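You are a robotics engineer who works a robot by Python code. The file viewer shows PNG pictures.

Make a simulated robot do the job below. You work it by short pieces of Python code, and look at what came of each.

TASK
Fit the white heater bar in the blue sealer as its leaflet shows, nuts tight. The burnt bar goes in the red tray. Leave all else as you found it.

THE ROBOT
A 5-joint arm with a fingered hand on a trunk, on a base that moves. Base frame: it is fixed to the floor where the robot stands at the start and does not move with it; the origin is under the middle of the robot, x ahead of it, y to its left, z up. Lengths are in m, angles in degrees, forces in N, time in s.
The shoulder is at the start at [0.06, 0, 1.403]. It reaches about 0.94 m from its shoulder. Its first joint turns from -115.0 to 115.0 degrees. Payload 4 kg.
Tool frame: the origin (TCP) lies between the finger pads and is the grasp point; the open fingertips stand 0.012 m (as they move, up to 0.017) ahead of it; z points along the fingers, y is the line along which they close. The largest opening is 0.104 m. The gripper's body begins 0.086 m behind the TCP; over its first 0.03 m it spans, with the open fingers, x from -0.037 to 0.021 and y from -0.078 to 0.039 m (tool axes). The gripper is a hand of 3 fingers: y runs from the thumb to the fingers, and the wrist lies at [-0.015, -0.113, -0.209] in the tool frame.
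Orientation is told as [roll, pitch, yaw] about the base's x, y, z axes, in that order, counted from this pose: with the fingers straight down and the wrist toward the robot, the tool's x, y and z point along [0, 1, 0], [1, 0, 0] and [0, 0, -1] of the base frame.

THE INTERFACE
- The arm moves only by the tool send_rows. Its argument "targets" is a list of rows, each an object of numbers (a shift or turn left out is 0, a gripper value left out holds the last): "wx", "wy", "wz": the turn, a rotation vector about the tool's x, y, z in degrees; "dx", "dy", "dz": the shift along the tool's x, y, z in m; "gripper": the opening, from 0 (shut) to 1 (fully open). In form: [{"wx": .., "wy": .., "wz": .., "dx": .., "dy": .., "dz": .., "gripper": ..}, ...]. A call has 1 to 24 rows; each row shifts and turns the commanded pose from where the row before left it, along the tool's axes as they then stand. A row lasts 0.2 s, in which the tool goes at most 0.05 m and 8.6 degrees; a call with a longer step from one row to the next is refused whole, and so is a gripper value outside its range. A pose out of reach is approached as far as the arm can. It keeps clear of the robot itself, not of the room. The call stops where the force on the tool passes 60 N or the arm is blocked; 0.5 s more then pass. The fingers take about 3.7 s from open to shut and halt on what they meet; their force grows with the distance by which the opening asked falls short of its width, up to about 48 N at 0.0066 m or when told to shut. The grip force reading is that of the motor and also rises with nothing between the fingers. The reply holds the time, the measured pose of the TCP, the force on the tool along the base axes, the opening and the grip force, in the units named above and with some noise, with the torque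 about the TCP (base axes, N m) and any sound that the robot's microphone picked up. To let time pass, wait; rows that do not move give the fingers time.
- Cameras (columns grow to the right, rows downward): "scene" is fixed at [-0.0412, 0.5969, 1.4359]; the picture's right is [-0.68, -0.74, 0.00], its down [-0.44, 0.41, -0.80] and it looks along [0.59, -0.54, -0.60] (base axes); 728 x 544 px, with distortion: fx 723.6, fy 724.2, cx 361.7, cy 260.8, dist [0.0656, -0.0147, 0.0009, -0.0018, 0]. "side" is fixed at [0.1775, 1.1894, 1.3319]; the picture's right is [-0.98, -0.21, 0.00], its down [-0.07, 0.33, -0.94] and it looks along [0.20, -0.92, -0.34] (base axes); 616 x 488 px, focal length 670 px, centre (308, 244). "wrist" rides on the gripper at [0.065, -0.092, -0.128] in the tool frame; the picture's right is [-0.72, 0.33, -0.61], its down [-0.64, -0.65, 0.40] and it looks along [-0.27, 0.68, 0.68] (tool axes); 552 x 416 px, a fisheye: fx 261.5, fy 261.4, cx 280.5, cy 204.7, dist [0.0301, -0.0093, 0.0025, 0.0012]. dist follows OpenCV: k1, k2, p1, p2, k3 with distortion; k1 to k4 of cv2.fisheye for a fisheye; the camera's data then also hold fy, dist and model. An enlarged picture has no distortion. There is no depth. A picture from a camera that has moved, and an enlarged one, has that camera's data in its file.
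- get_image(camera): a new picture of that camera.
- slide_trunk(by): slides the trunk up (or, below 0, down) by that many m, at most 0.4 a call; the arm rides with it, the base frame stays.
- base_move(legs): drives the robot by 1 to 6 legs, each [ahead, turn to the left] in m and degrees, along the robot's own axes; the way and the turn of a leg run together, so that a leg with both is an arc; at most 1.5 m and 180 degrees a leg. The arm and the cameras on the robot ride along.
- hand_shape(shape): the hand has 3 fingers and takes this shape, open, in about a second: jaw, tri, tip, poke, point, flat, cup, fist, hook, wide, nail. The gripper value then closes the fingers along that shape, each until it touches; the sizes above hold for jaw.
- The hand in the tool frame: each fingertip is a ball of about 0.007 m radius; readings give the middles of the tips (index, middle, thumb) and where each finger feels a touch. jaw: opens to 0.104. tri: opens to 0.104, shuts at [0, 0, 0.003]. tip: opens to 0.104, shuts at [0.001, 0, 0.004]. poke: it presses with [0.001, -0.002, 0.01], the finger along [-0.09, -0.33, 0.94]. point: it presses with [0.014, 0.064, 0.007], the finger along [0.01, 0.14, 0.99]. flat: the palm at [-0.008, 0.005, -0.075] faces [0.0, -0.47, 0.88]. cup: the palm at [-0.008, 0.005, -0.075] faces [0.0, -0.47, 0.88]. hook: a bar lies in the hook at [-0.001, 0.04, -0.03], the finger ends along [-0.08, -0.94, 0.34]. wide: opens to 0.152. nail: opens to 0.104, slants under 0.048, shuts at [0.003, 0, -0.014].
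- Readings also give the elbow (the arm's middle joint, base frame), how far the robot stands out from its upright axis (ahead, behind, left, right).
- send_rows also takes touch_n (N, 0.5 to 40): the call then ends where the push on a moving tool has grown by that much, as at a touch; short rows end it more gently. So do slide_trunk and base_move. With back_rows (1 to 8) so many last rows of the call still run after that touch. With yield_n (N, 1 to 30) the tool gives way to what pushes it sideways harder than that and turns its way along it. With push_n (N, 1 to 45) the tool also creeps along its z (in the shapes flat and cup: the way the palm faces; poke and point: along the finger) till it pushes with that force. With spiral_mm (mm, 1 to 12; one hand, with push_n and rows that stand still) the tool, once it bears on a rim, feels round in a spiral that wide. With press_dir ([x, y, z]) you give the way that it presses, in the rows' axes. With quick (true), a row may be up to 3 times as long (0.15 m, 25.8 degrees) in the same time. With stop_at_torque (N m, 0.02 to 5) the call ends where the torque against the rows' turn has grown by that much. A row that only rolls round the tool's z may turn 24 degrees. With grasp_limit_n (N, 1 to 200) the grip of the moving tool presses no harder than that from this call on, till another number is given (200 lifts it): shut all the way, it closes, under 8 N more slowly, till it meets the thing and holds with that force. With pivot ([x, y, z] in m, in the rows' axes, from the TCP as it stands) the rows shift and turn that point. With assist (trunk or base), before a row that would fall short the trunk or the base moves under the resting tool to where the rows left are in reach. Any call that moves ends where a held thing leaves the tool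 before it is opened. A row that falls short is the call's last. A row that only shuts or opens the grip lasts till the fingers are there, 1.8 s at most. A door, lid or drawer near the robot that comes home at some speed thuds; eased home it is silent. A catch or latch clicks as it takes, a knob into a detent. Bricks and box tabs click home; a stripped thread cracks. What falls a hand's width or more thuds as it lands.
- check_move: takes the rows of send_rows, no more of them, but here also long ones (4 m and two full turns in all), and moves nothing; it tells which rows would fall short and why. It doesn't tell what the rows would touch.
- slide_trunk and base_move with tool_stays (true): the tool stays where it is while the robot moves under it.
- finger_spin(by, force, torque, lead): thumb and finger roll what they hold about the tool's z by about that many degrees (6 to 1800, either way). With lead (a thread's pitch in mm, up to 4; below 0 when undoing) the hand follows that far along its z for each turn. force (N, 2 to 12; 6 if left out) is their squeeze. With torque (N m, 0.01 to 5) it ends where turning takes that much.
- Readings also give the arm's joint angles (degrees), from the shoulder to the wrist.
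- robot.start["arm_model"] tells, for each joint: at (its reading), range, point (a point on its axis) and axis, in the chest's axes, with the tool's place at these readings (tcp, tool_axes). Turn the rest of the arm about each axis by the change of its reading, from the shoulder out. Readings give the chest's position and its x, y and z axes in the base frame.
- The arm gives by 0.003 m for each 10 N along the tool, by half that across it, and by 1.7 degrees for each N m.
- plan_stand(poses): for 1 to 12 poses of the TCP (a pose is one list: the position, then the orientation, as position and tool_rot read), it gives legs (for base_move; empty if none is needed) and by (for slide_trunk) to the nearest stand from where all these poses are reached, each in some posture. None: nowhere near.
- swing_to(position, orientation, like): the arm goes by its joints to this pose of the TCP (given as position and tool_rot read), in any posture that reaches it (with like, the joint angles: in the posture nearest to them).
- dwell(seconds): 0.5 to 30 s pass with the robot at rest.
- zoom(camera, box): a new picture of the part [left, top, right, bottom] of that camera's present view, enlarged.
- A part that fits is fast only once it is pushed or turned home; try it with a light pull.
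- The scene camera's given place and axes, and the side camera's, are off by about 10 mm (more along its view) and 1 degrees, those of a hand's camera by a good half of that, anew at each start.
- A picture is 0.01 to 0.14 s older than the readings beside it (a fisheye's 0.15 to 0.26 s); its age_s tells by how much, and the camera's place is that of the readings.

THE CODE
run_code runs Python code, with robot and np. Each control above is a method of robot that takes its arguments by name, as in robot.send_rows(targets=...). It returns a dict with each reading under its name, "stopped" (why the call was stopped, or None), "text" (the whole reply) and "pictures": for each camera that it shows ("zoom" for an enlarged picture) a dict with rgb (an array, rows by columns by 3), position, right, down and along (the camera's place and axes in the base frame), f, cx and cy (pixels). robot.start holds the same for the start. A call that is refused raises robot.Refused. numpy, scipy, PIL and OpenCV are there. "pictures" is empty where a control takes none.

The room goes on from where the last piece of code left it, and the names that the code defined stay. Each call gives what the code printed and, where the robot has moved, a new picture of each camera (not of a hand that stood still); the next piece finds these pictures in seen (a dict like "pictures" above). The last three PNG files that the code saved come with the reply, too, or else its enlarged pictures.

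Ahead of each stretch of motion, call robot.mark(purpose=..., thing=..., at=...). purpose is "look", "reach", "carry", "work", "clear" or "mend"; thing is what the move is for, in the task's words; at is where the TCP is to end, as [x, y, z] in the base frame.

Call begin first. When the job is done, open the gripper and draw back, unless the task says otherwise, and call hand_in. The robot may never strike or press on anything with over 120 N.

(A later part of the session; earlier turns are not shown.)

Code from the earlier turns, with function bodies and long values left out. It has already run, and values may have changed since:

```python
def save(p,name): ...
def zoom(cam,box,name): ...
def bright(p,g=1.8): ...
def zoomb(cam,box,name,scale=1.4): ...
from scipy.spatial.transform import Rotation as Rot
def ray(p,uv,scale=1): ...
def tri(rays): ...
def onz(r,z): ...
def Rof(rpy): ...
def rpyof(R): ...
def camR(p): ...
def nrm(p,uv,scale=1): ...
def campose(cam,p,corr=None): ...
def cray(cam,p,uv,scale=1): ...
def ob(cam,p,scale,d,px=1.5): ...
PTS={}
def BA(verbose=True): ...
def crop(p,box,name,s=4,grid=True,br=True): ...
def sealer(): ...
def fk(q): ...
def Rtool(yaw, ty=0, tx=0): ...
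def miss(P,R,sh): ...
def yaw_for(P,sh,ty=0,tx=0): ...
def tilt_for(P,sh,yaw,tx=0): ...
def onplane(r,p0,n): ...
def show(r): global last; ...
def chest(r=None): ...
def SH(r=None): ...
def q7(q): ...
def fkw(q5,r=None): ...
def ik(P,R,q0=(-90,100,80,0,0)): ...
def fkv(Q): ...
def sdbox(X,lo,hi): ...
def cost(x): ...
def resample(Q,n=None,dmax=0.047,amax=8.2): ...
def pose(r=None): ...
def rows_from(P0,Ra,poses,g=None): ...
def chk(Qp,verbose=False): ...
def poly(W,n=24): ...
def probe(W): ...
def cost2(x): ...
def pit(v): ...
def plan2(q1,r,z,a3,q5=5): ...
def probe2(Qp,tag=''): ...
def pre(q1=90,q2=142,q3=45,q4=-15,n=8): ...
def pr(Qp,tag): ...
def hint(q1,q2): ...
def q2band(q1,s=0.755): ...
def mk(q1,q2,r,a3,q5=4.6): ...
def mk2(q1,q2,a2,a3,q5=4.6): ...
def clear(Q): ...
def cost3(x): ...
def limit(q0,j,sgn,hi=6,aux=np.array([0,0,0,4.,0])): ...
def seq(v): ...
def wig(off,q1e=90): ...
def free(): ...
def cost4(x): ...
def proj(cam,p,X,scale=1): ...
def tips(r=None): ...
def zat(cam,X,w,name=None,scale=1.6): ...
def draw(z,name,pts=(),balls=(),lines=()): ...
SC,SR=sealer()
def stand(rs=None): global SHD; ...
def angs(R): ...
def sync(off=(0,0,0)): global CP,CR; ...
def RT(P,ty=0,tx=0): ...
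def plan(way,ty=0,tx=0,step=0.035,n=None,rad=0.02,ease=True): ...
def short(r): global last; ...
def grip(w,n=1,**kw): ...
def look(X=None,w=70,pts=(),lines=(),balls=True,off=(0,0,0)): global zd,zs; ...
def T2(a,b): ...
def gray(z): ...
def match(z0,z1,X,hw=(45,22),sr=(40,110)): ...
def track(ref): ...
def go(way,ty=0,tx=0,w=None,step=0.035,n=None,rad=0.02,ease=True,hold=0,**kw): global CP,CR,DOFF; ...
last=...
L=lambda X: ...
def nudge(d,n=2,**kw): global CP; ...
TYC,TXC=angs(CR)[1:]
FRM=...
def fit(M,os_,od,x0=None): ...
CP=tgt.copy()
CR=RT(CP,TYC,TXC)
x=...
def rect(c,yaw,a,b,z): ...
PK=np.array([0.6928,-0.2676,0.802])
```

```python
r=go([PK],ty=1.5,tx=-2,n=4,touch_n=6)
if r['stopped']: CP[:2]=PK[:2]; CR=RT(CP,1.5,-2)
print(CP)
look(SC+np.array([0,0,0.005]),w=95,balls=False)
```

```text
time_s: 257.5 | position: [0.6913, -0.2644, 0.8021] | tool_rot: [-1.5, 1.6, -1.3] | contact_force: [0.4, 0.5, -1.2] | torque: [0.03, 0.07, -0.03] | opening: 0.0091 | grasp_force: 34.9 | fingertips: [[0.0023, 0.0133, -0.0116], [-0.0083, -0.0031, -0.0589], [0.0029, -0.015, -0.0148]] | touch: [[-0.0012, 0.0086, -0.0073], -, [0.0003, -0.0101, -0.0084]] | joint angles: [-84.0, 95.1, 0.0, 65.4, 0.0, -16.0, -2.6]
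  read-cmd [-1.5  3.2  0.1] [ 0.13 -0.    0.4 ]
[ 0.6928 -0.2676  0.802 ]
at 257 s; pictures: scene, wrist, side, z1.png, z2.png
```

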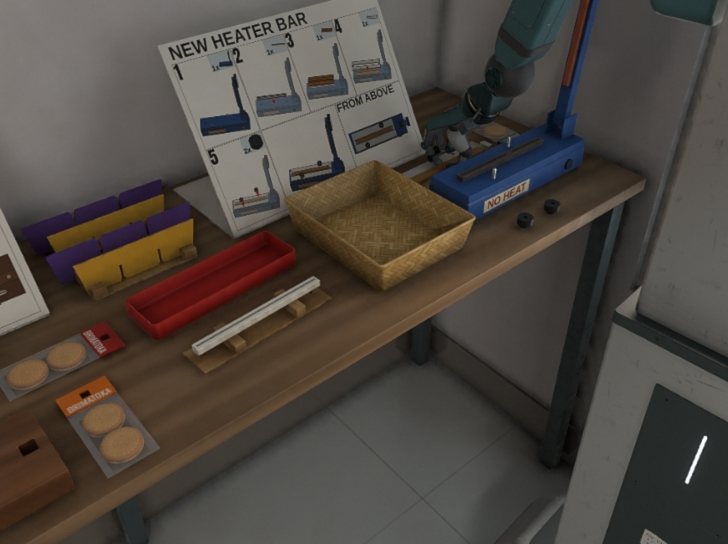

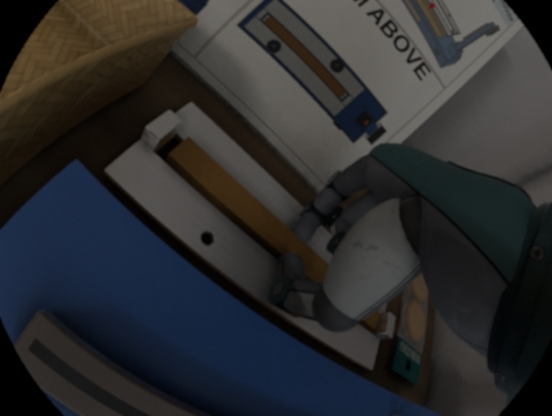

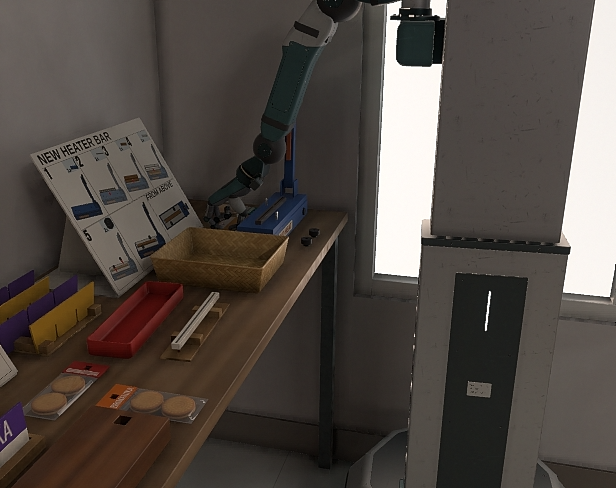

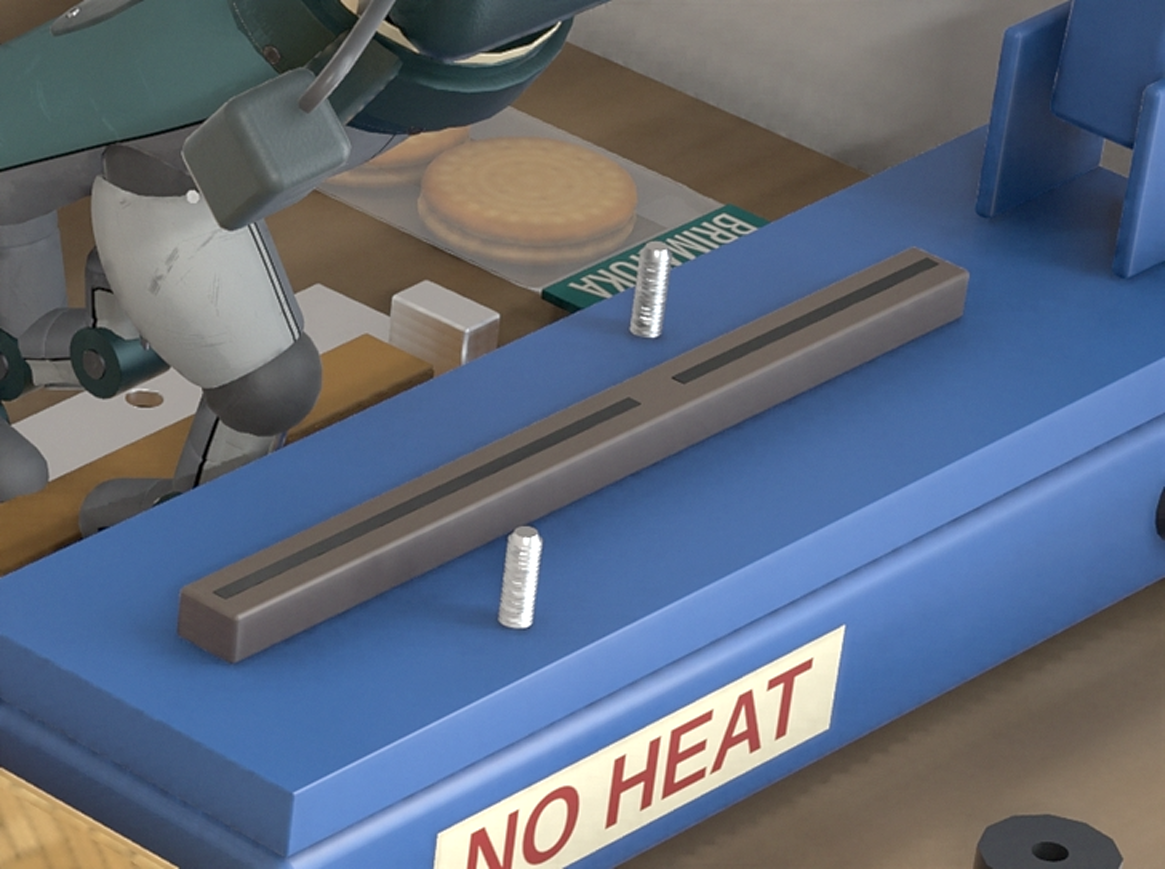

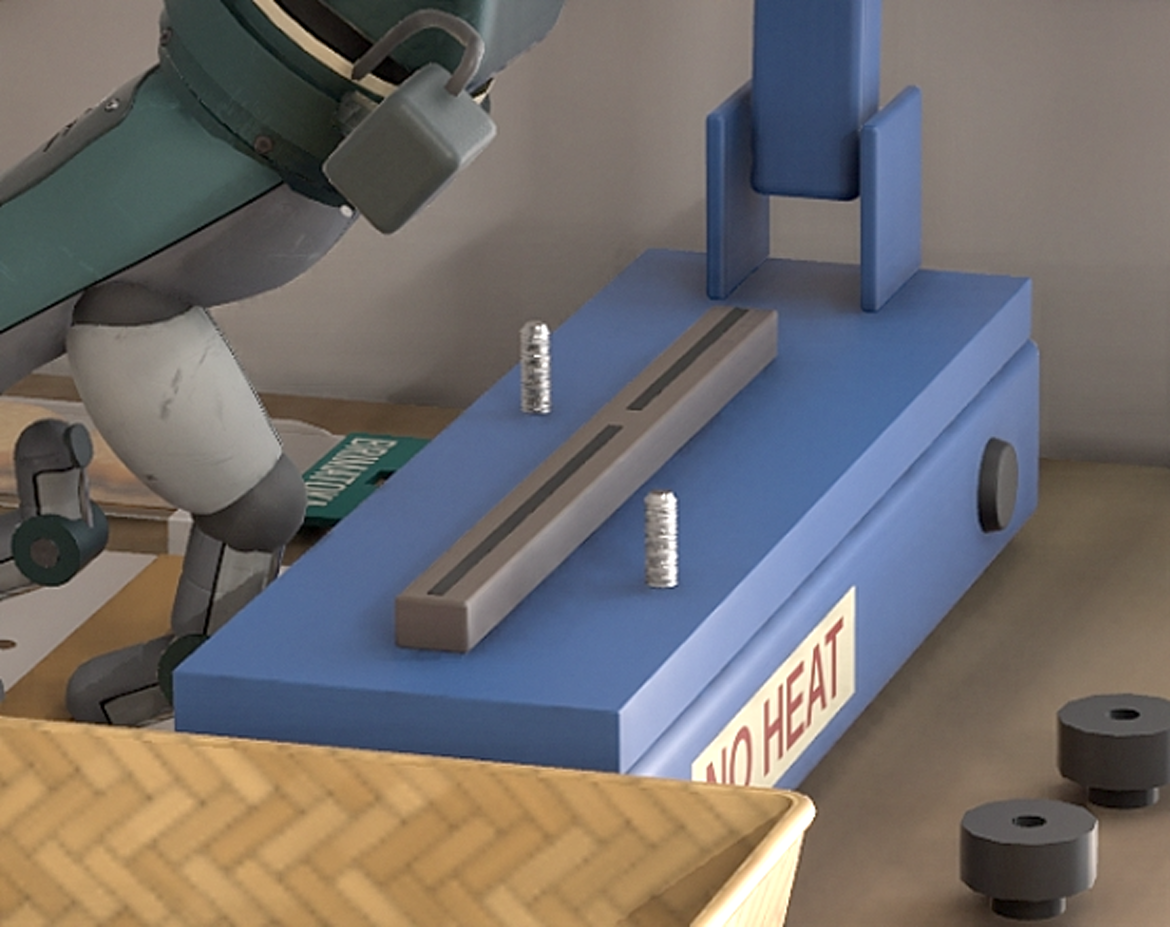

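```python
for n_,a,b in [('n+',(238,618),(467,603)),('f+',(180,588),(395,597)),('n-',(969,271),(777,311)),('f-',(916,246),(713,306)),('n+b',(234,664),(467,653)),('n-b',(963,316),(777,356))]:
    t=T2(a,b); print(n_,L(t[0]),round(t[1]*1000,2))
robot.mark(purpose='clear',thing='brown cover and metal frame',at=[0.6928,-0.2676,0.895])
r=go([CP+[0,0,-0.0006]],ty=1.5,tx=-2,n=1)
PKC=(CP.copy(),CR.copy(),last['joint angles'])
r=grip(0.026)
look([0.69,-0.275,0.82],w=80,balls=True)
```

```text
n+ [-6.4 99.2  9.9] 0.16
f+ [ 7.1 99.5 10. ] 0.12
n- [ -7.2 -99.8   9.7] 0.05
f- [   6.7 -101.5    9.1] 0.08
n+b [-6.1 98.6  0.3] 0.11
n-b [  -7.  -100.4    0. ] 0.01
time_s: 257.7 | position: [0.6913, -0.2643, 0.8021] | tool_rot: [-1.5, 1.6, -1.3] | contact_force: [-0.2, -0.8, -0.6] | torque: [0.03, 0.02, 0.01] | opening: 0.0091 | grasp_force: 34.6 | fingertips: [[0.0023, 0.0133, -0.0116], [-0.0083, -0.0031, -0.0589], [0.0029, -0.015, -0.0148]] | touch: [[-0.0012, 0.0079, -0.0068], -, [-0.0006, -0.0095, -0.007]] | joint angles: [-84.0, 95.1, 0.0, 65.5, 0.0, -16.0, -2.6]
  read-cmd [-1.5  3.3  0.7] [ 0.13 -0.    0.4 ]
time_s: 259.0 | position: [0.6912, -0.2659, 0.7997] | tool_rot: [-1.5, 1.6, -1.3] | contact_force: [-0.2, -0.2, -0.2] | mean force: [-0.04, -0.28, 1.04] | torque: [0.02, -0.01, 0.01] | opening: 0.0296 | grasp_force: 0.0 | fingertips: [[0.0022, 0.0224, -0.0138], [-0.0084, -0.004, -0.0477], [0.002, -0.0213, -0.015]] | joint angles: [-83.9, 95.3, 0.0, 65.3, 0.0, -16.1, -2.7]
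at 259 s; pictures: scene, wrist, side, z1.png, z2.png
```

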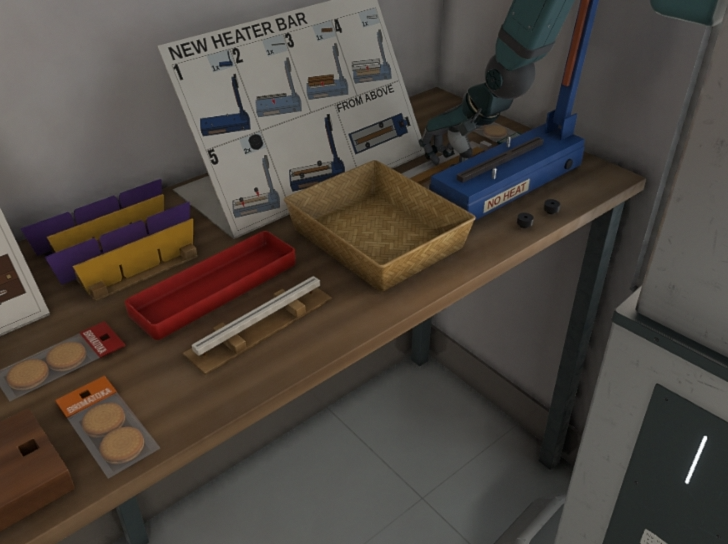

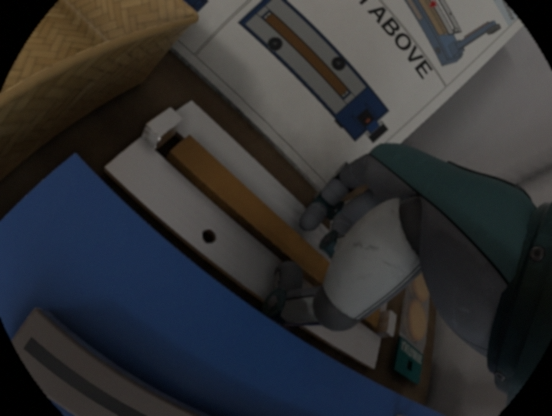

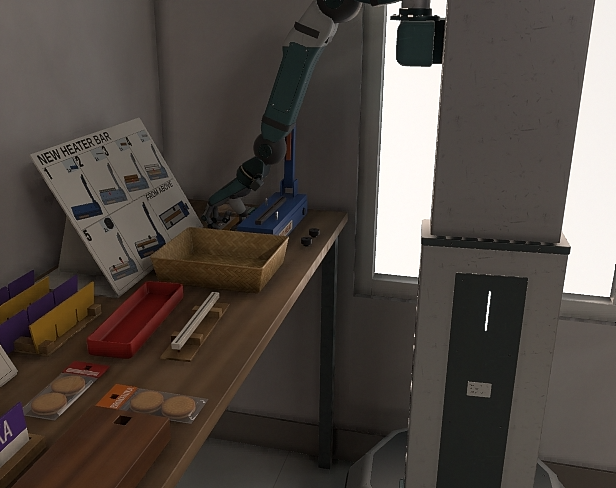

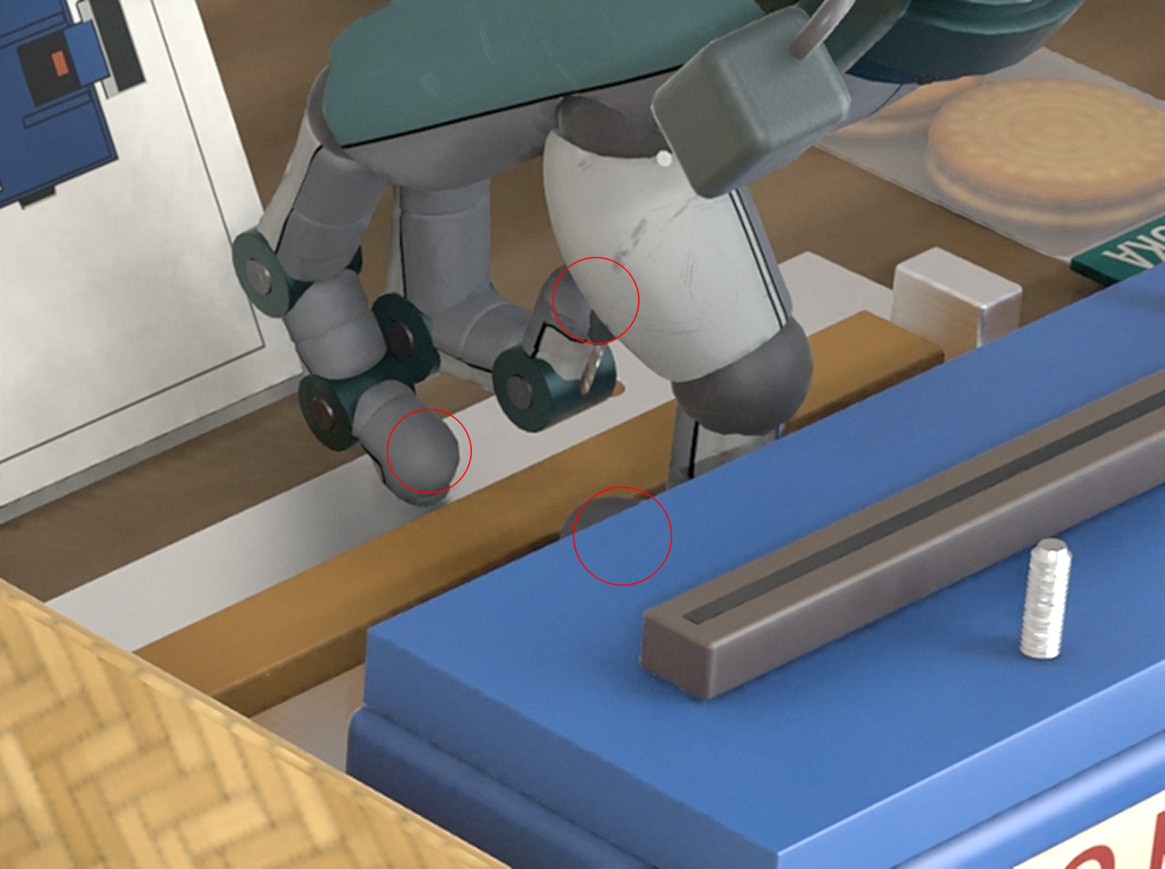

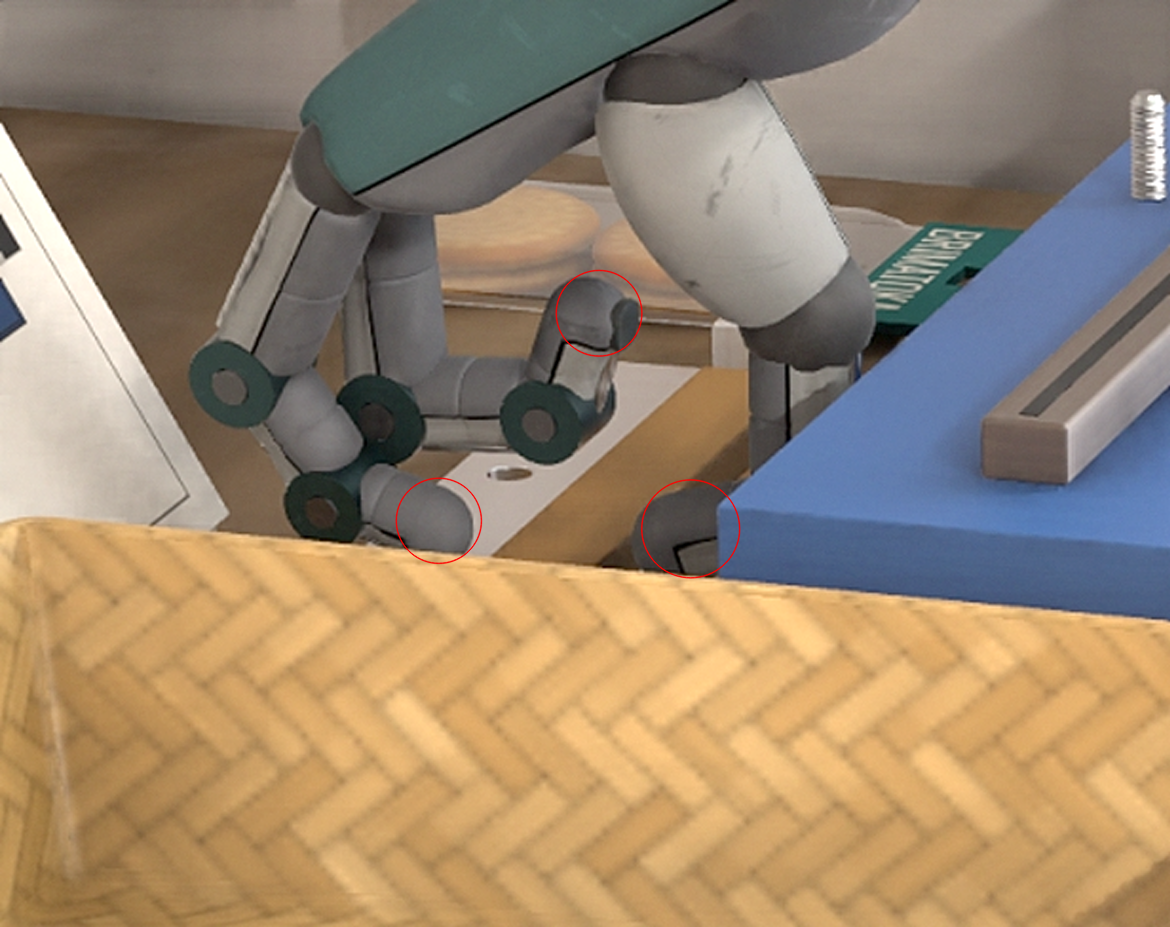

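```python
REFPK=dict(zs=zs,zd=zd,wrist=seen['wrist'],read=pose(),CP=CP.copy(),CR=CR.copy(),SHD=SHD.copy())
GB=np.array([0.5847,-0.2831,0.8722])
robot.mark(purpose='reach',thing='burnt bar',at=GB.tolist())
r=go([[0.6928,-0.2676,0.905],[GB[0],GB[1],0.903]],ty=3.0,tx=0,n=10,rad=0.035,w=0.032)
r=short(robot.hand_shape(shape='jaw'))
r=go([[GB[0],GB[1],0.879]],ty=3.0,tx=0,w=0.022,n=12)
print([L(t) for t in tips()])
look(SC+np.array([0,0,0.01]),w=55,balls=True,off=(0.0005,0.002,-0.001),pts=[SC+SR@np.array(p)/1000 for p in [(0,-0.6,10),(7,-0.6,10),(-7,-0.6,10),(-7,-0.6,0)]])
```

```text
time_s: 261.5 | position: [0.5821, -0.2811, 0.902] | tool_rot: [-3.0, -0.3, -1.8] | contact_force: [0.2, 0.2, 0.4] | torque: [0.02, -0.01, 0.03] | opening: 0.0329 | grasp_force: 0.1 | fingertips: [[0.0015, 0.0233, -0.0139], [-0.0092, -0.0043, -0.0467], [0.0013, -0.0241, -0.0155]] | joint angles: [-81.6, 73.1, 0.0, 106.8, 0.0, -37.3, -5.0]
  read-cmd [-2.6  2.  -1. ] [ 0.16 -0.    0.3 ]
time_s: 262.4 | position: [0.5823, -0.2812, 0.9015] | tool_rot: [-3.0, -0.3, -1.8] | contact_force: [-0.2, 0.5, 0.0] | torque: [-0.04, -0.01, 0.03] | opening: 0.095 | grasp_force: 0.0 | fingertips: [[0.0062, 0.0566, 0.0031], [-0.011, 0.0539, 0.0051], [0.001, -0.059, 0.002]] | joint angles: [-81.5, 73.2, 0.0, 106.7, 0.0, -37.2, -5.0]
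time_s: 266.4 | position: [0.5834, -0.2811, 0.8784] | tool_rot: [-3.0, -0.2, -1.8] | contact_force: [0.2, -0.3, 0.1] | torque: [0.0, -0.01, -0.01] | opening: 0.0205 | grasp_force: 0.0 | fingertips: [[0.0063, 0.0179, 0.0044], [-0.0108, 0.018, 0.0045], [0.0007, -0.0187, 0.0024]] | joint angles: [-81.5, 77.3, 0.0, 103.2, 0.0, -37.7, -5.1]
  read-cmd [-1.3  2.  -0.6] [ 0.16 -0.    0.2 ]
[array([17.2,  2.1, 16.7]), array([ 17.4, -15. ,  17.5]), array([-19.4,  -3.5,  18.8])]
at 266 s; pictures: scene, wrist, side, z1.png, z2.png
```

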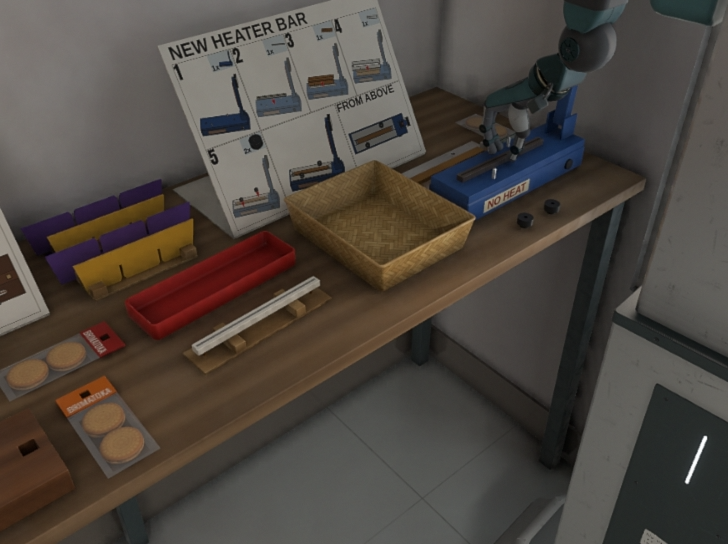

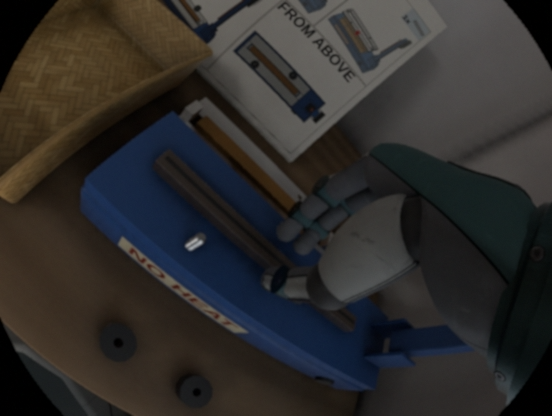

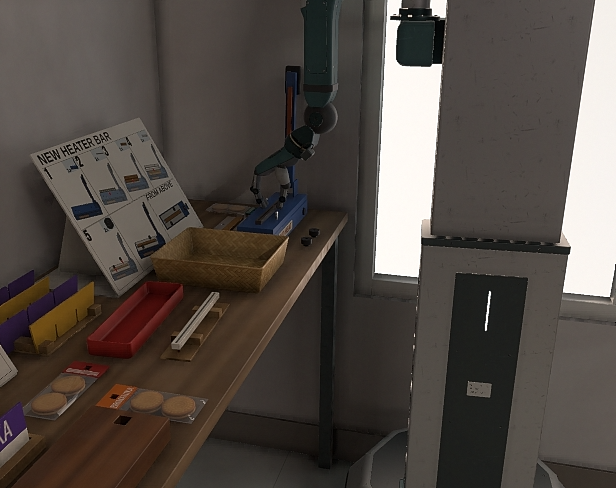

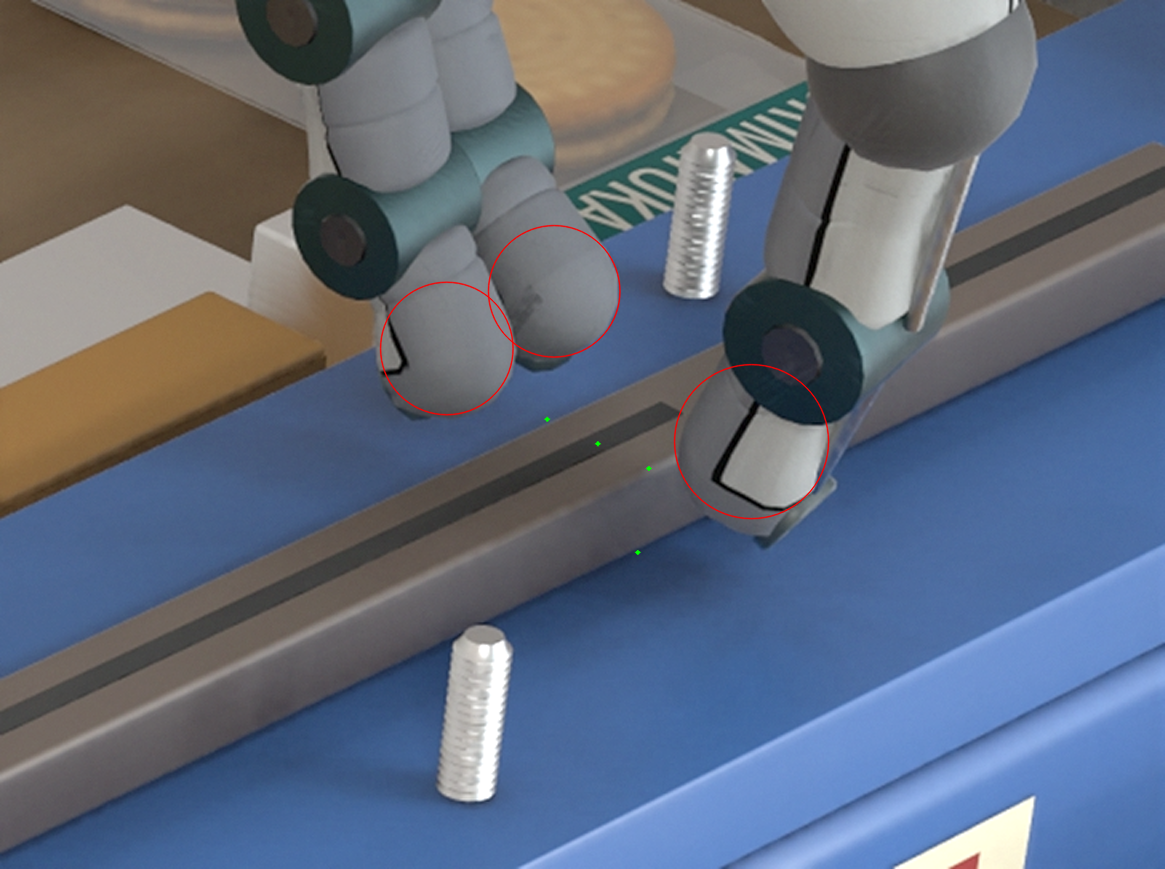

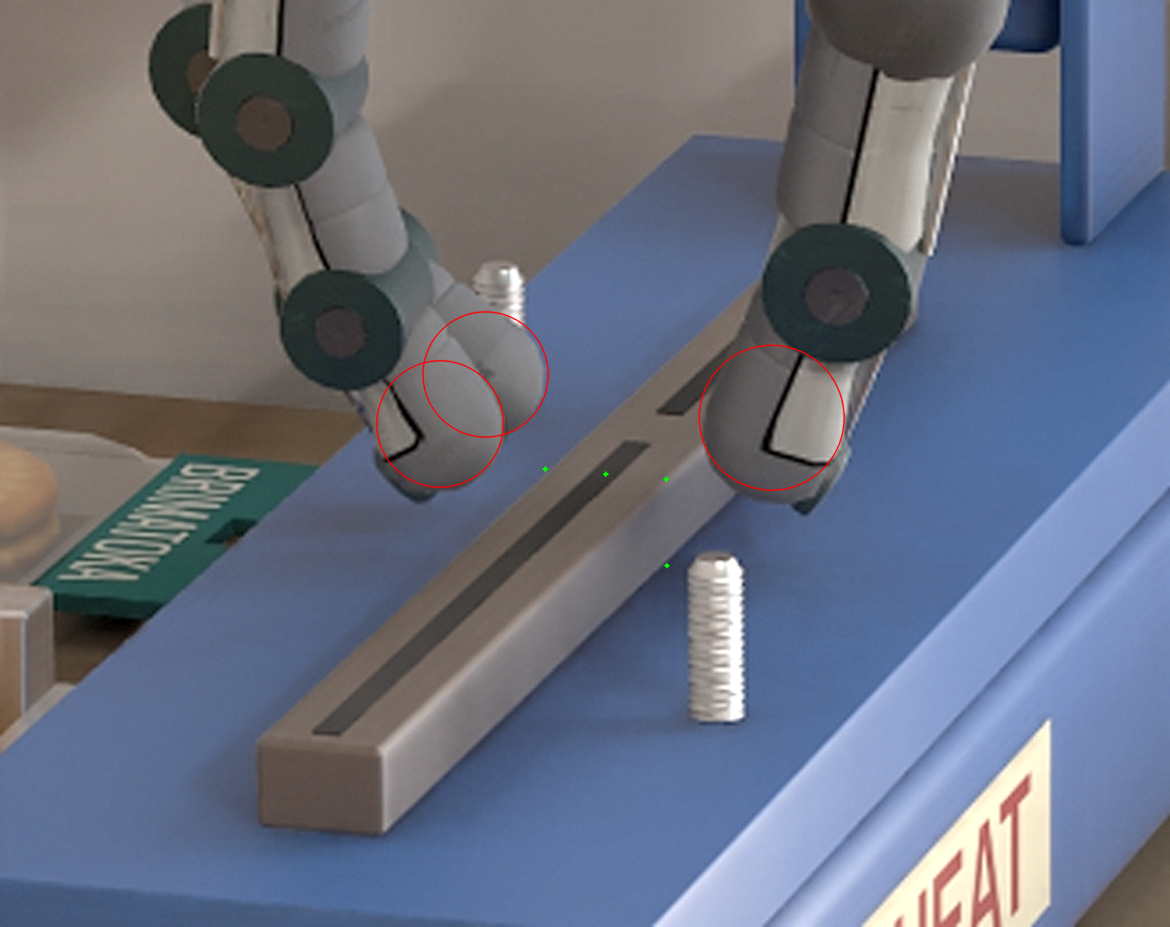

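```python
tgt=np.array([0.5848,-0.2823,0.8705])
r=go([tgt],ty=3.0,tx=0,n=4,touch_n=7)
if r['stopped']: CP[:2]=tgt[:2]; CR=RT(CP,3.0,0)
print([L(t) for t in tips()])
r=grip(0.0,grasp_limit_n=30,push_n=5)
print([L(t) for t in tips()])
look(SC+np.array([0,0,0.01]),w=55,balls=True,off=(0.0005,0.002,-0.001),pts=[SC+SR@np.array(p)/1000 for p in [(0,-0.6,10),(7,-0.6,10),(-7,-0.6,10),(-7,-0.6,0)]])
```

```text
time_s: 267.3 | position: [0.5834, -0.2809, 0.8701] | tool_rot: [-3.1, -0.1, -1.9] | contact_force: [-0.2, -1.1, 2.7] | torque: [0.01, 0.05, -0.03] | opening: 0.0207 | grasp_force: 0.2 | fingertips: [[0.0063, 0.0179, 0.0044], [-0.0108, 0.018, 0.0045], [0.0007, -0.0187, 0.0024]] | touch: [[0.0097, 0.0173, 0.0117], -, [0.0041, -0.0237, 0.0117]] | joint angles: [-81.5, 78.4, 0.0, 102.1, 0.0, -37.8, -5.0]
  read-cmd [-1.4  1.4 -0.4] [-0.03  0.1   0.1 ]
[array([17.2,  2.3,  8.3]), array([ 17.3, -14.8,   9.2]), array([-19.4,  -3.3,  10.6])]
time_s: 269.1 | position: [0.5833, -0.2805, 0.8697] | tool_rot: [-3.1, -0.2, -1.9] | contact_force: [-0.3, -1.2, 5.7] | torque: [0.05, -0.04, -0.03] | opening: 0.0059 | grasp_force: 30.1 | fingertips: [[0.0064, 0.0097, 0.0042], [-0.012, 0.0111, 0.004], [-0.0003, -0.0121, 0.0032]] | touch: [[0.0074, 0.0065, 0.0055], [-0.0115, 0.0062, 0.0034], [-0.0004, -0.0076, 0.0034]] | joint angles: [-81.6, 78.5, 0.0, 102.0, 0.0, -37.9, -4.9]
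[array([8.9, 2.8, 8.1]), array([ 10.3, -15.6,   9.3]), array([-12.9,  -3.9,   9.4])]
at 269 s; pictures: scene, wrist, side, z1.png, z2.png
```

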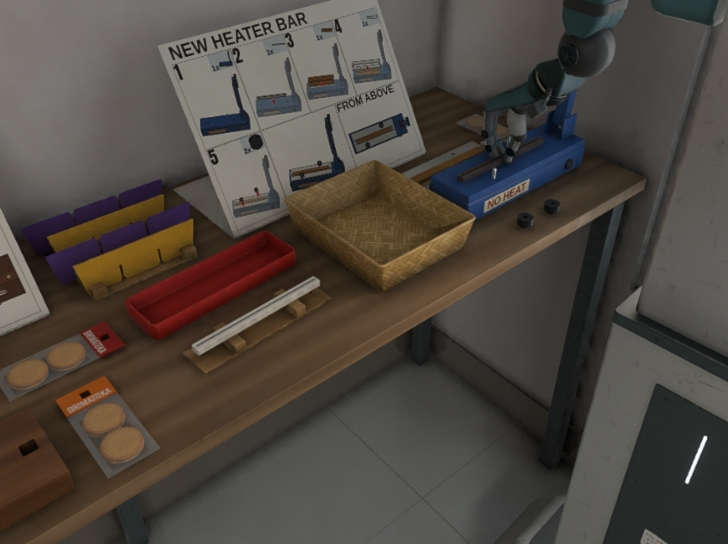

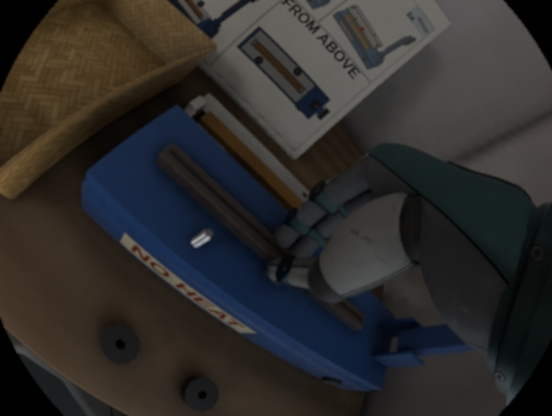

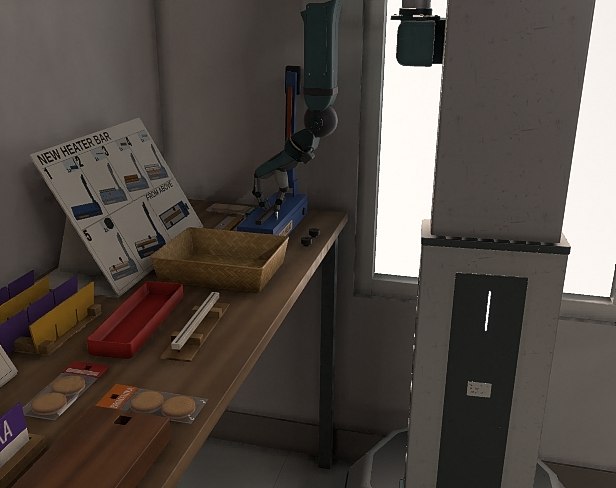

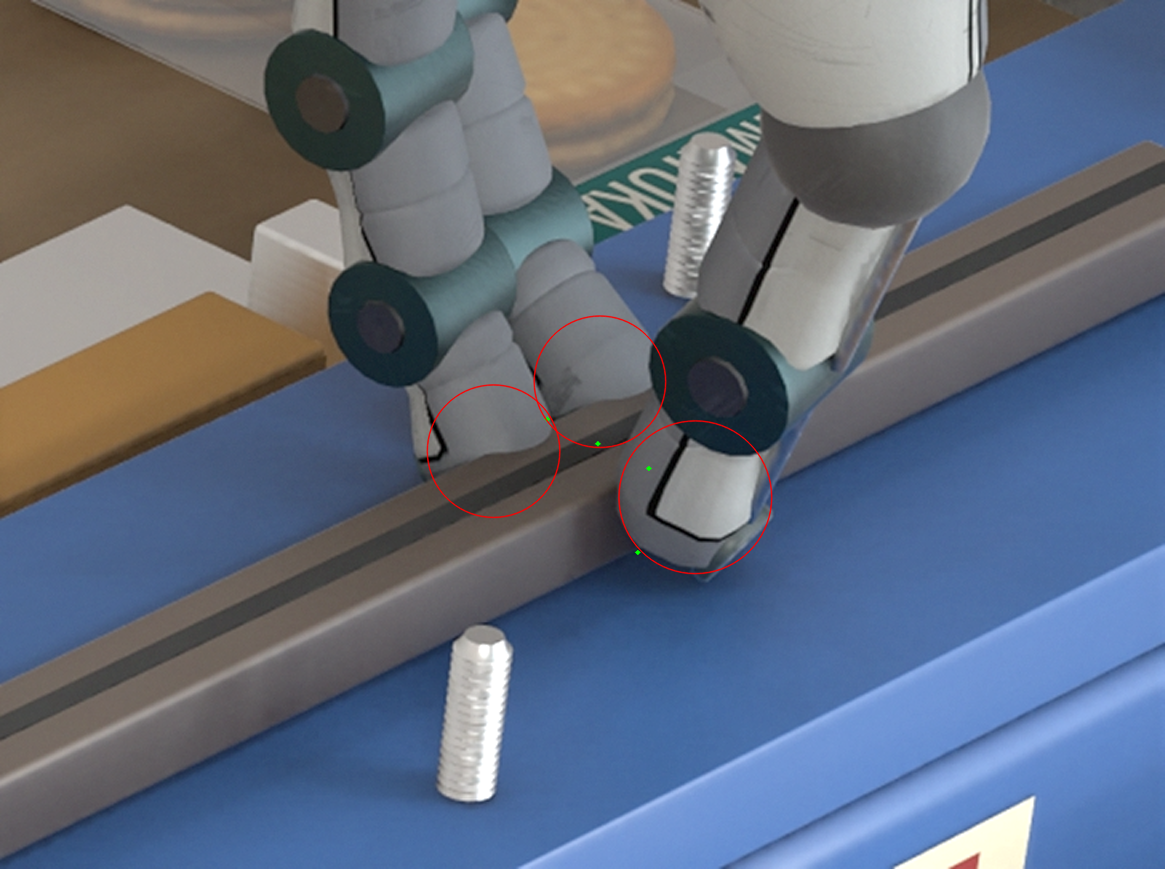

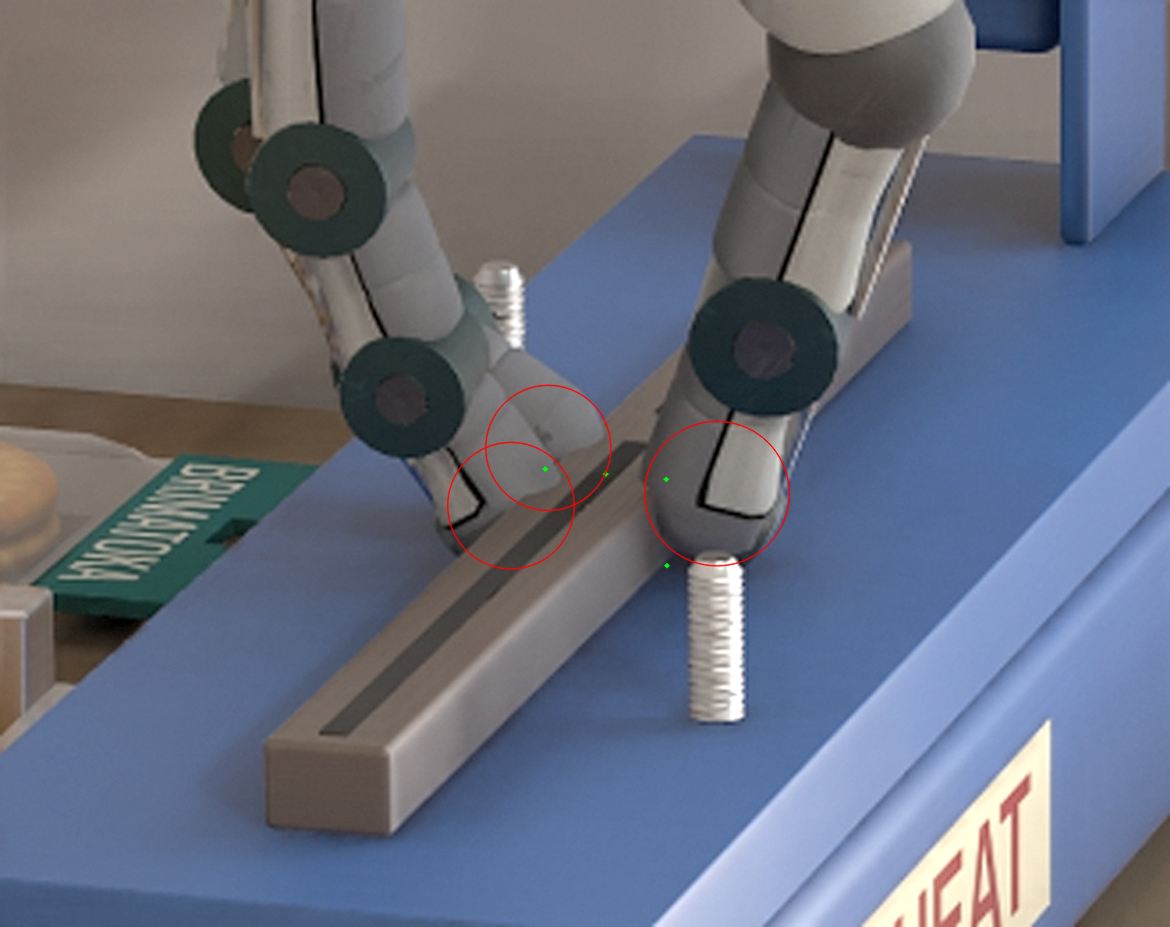

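```python
CP[2]=0.8697; CR=RT(CP,3.0,0); GBC=(CP.copy(),CR.copy(),last['joint angles'],pose())
robot.mark(purpose='work',thing='burnt bar',at=(CP+[0,0,0.025]).tolist())
r=go([CP+[0.0002,0,0.025]],ty=3.0,tx=0,n=6,touch_n=25)
look(SC+np.array([0,0,0.015]),w=95,balls=False)
```

```text
time_s: 270.7 | position: [0.5839, -0.2803, 0.893] | tool_rot: [-3.1, -0.1, -1.9] | contact_force: [-0.9, -0.7, -0.4] | torque: [0.02, 0.0, 0.01] | opening: 0.0059 | grasp_force: 29.8 | fingertips: [[0.007, 0.0108, 0.0047], [-0.012, 0.0111, 0.004], [-0.0003, -0.0121, 0.0032]] | touch: [[0.0067, 0.0076, 0.0036], [-0.0112, 0.0068, 0.0039], [0.0003, -0.0065, 0.0036]] | joint angles: [-81.5, 74.6, 0.0, 105.5, 0.0, -37.4, -5.0]
  read-cmd [-1.1  2.  -1.7] [-0.03  0.1   0.1 ]
at 271 s; pictures: scene, wrist, side, z1.png, z2.png
```

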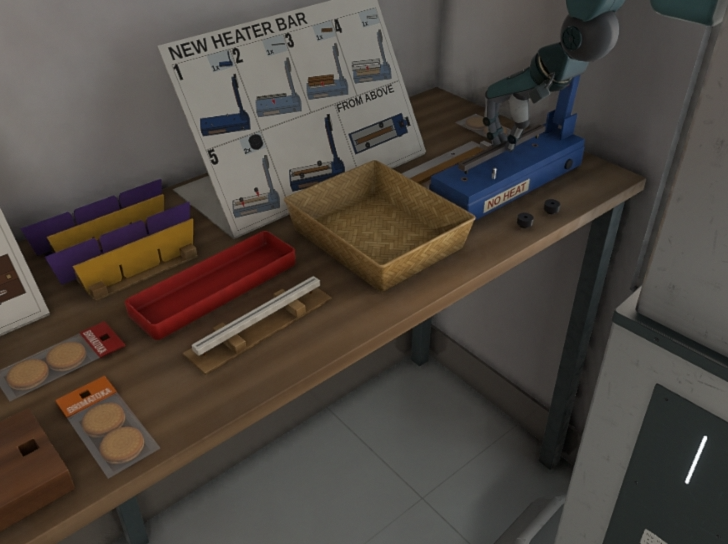

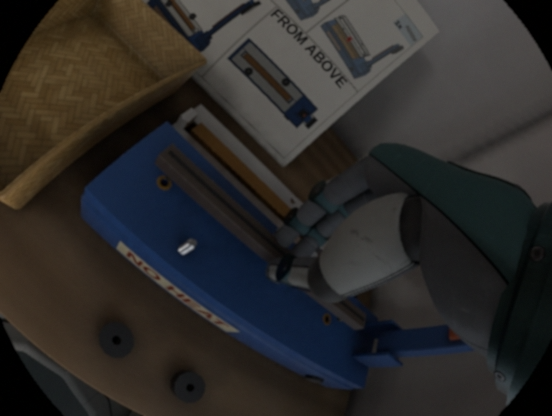

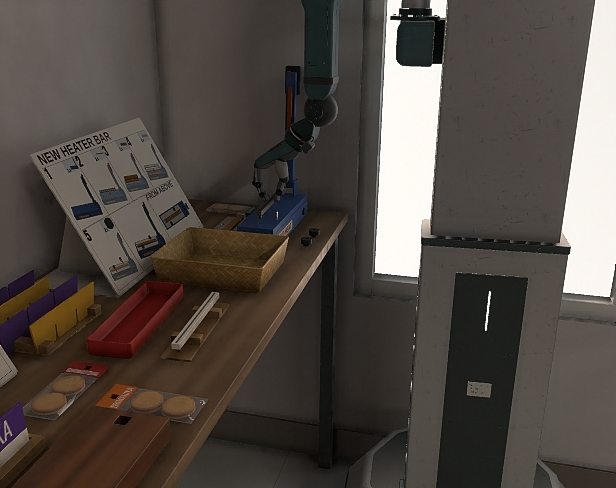

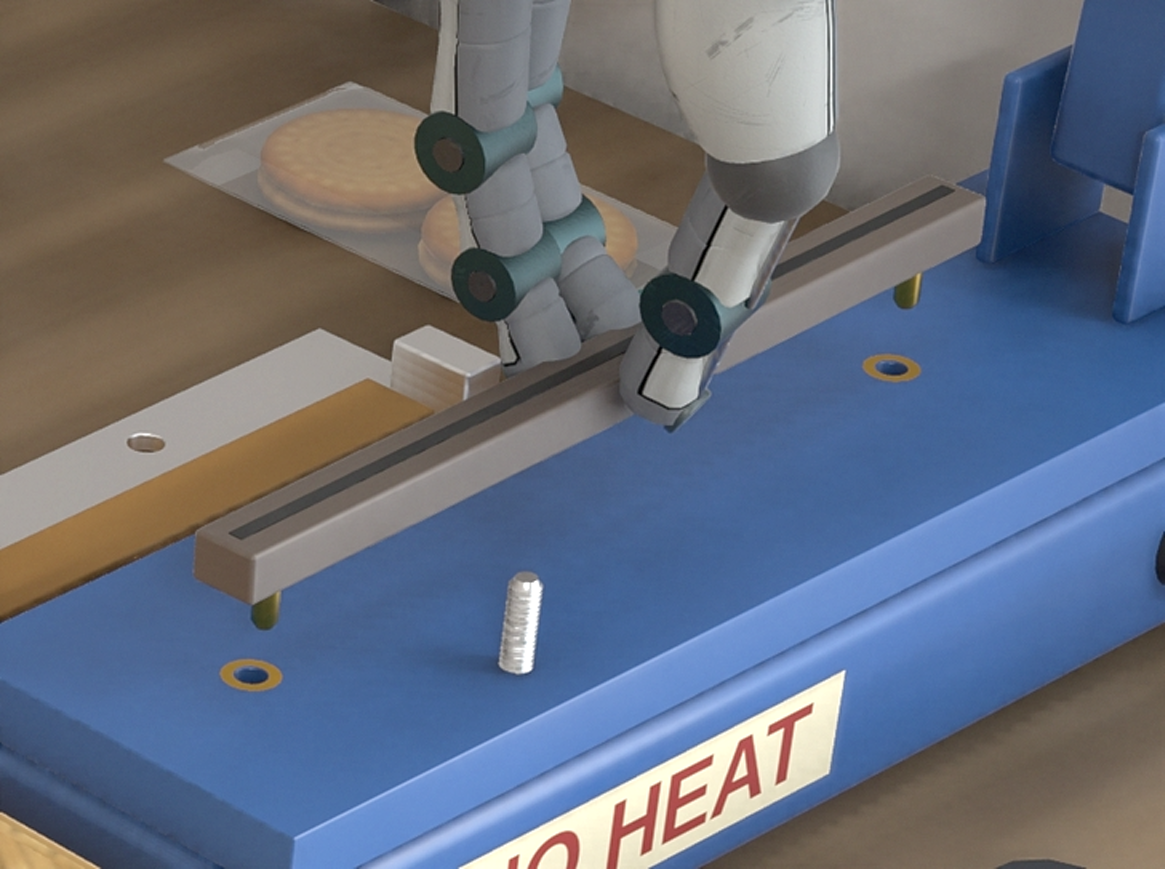

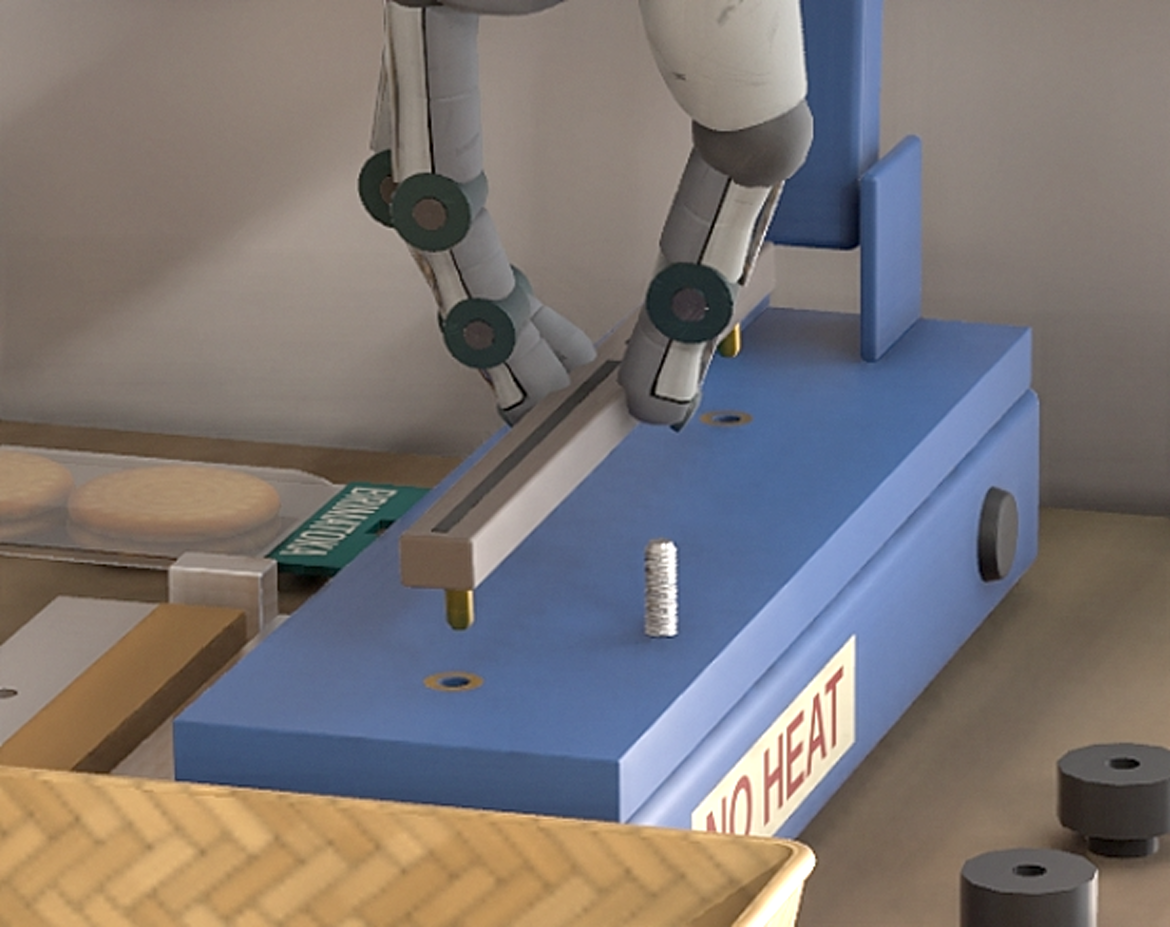

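```python
Q={}
for n_,a,b in [('S+',(251.5,675),(454.5,682)),('S-',(892,367.5),(727,418)),('p+',(263,625),(460,627)),('p-',(906,305),(729,355)),('stN',(526,578),(660,541)),('n+',(254,558),(472,540))]:
    t=T2(a,b); Q[n_]=t[0]; print(n_,t[0],L(t[0]),round(t[1]*1000,2))
SKP,SKM=Q['S+'],Q['S-']
for n_,a,b in [('hF',(146,443),(2,693)),('f-',(321,328),(58,597)),('rf-',(367,378),(162,604)),('rn-',(434,410),(245,610))]:
    t=T2(a,b); print(n_,t[0],round(t[1]*1000,2))
print({k:v for k,v in PTS.items() if 'bar' in k or 'tray' in k})
print(last['text'])
look([0.63,0.225,0.82],w=190,balls=False)
```

```text
S+ [ 0.5871 -0.1891  0.8574] [-0.2 88.1  0.3] 0.01
S- [ 0.5809 -0.3646  0.8575] [ -0.3 -87.6   0.4] 0.04
p+ [ 0.586  -0.1895  0.8678] [-1.3 87.6 10.7] 0.05
p- [ 0.5807 -0.3657  0.8703] [ -0.4 -88.7  13.3] 0.05
stN [ 0.5579 -0.2257  0.8752] [-28.1  50.5  18.2] 0.17
n+ [ 0.58   -0.1777  0.8883] [-7.7 99.2 31.2] 0.14
hF [ 0.7183 -0.3127  0.8051] 0.19
f- [ 0.7287 -0.3785  0.8039] 0.0
rf- [ 0.699  -0.3575  0.8114] 0.11
rn- [ 0.6809 -0.3569  0.8115] 0.02
{'bar_f+': array([0.582 , 0.3236, 0.8258]), 'bar_f-': array([0.5873, 0.1249, 0.8258]), 'bar_n+': array([0.5685, 0.323 , 0.8258]), 'bar_n-': array([0.5742, 0.1244, 0.8258])}
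time_s: 270.7
position: [0.5839, -0.2803, 0.893]
tool_rot: [-3.1, -0.1, -1.9]
contact_force: [-0.9, -0.7, -0.4]
torque: [0.02, 0.0, 0.01]
opening: 0.0059
grasp_force: 29.8
shape: jaw
fingertips: [[0.007, 0.0108, 0.0047], [-0.012, 0.0111, 0.004], [-0.0003, -0.0121, 0.0032]]
touch: [[0.0067, 0.0076, 0.0036], [-0.0112, 0.0068, 0.0039], [0.0003, -0.0065, 0.0036]]
joint angles: [-81.5, 74.6, 0.0, 105.5, 0.0, -37.4, -5.0]
elbow: [0.4314, -0.2766, 1.4597]
joints allow a turn about the tool's z of: [0.0, 0.0]
trunk travel left (down, up): [-0.916, 0.074]
robot x, y, heading: [0.0922, -0.1834, -87.2]
stands out: [0.286, 0.286, 0.535, 0.326]
chest position: [0.0941, -0.1836, 1.4031]
chest axes: [[0.0466, -0.9989, 0.0], [0.9989, 0.0466, -0.0002], [0.0002, 0.0, 1.0]]
at 271 s; pictures: z1.png, z2.png
```

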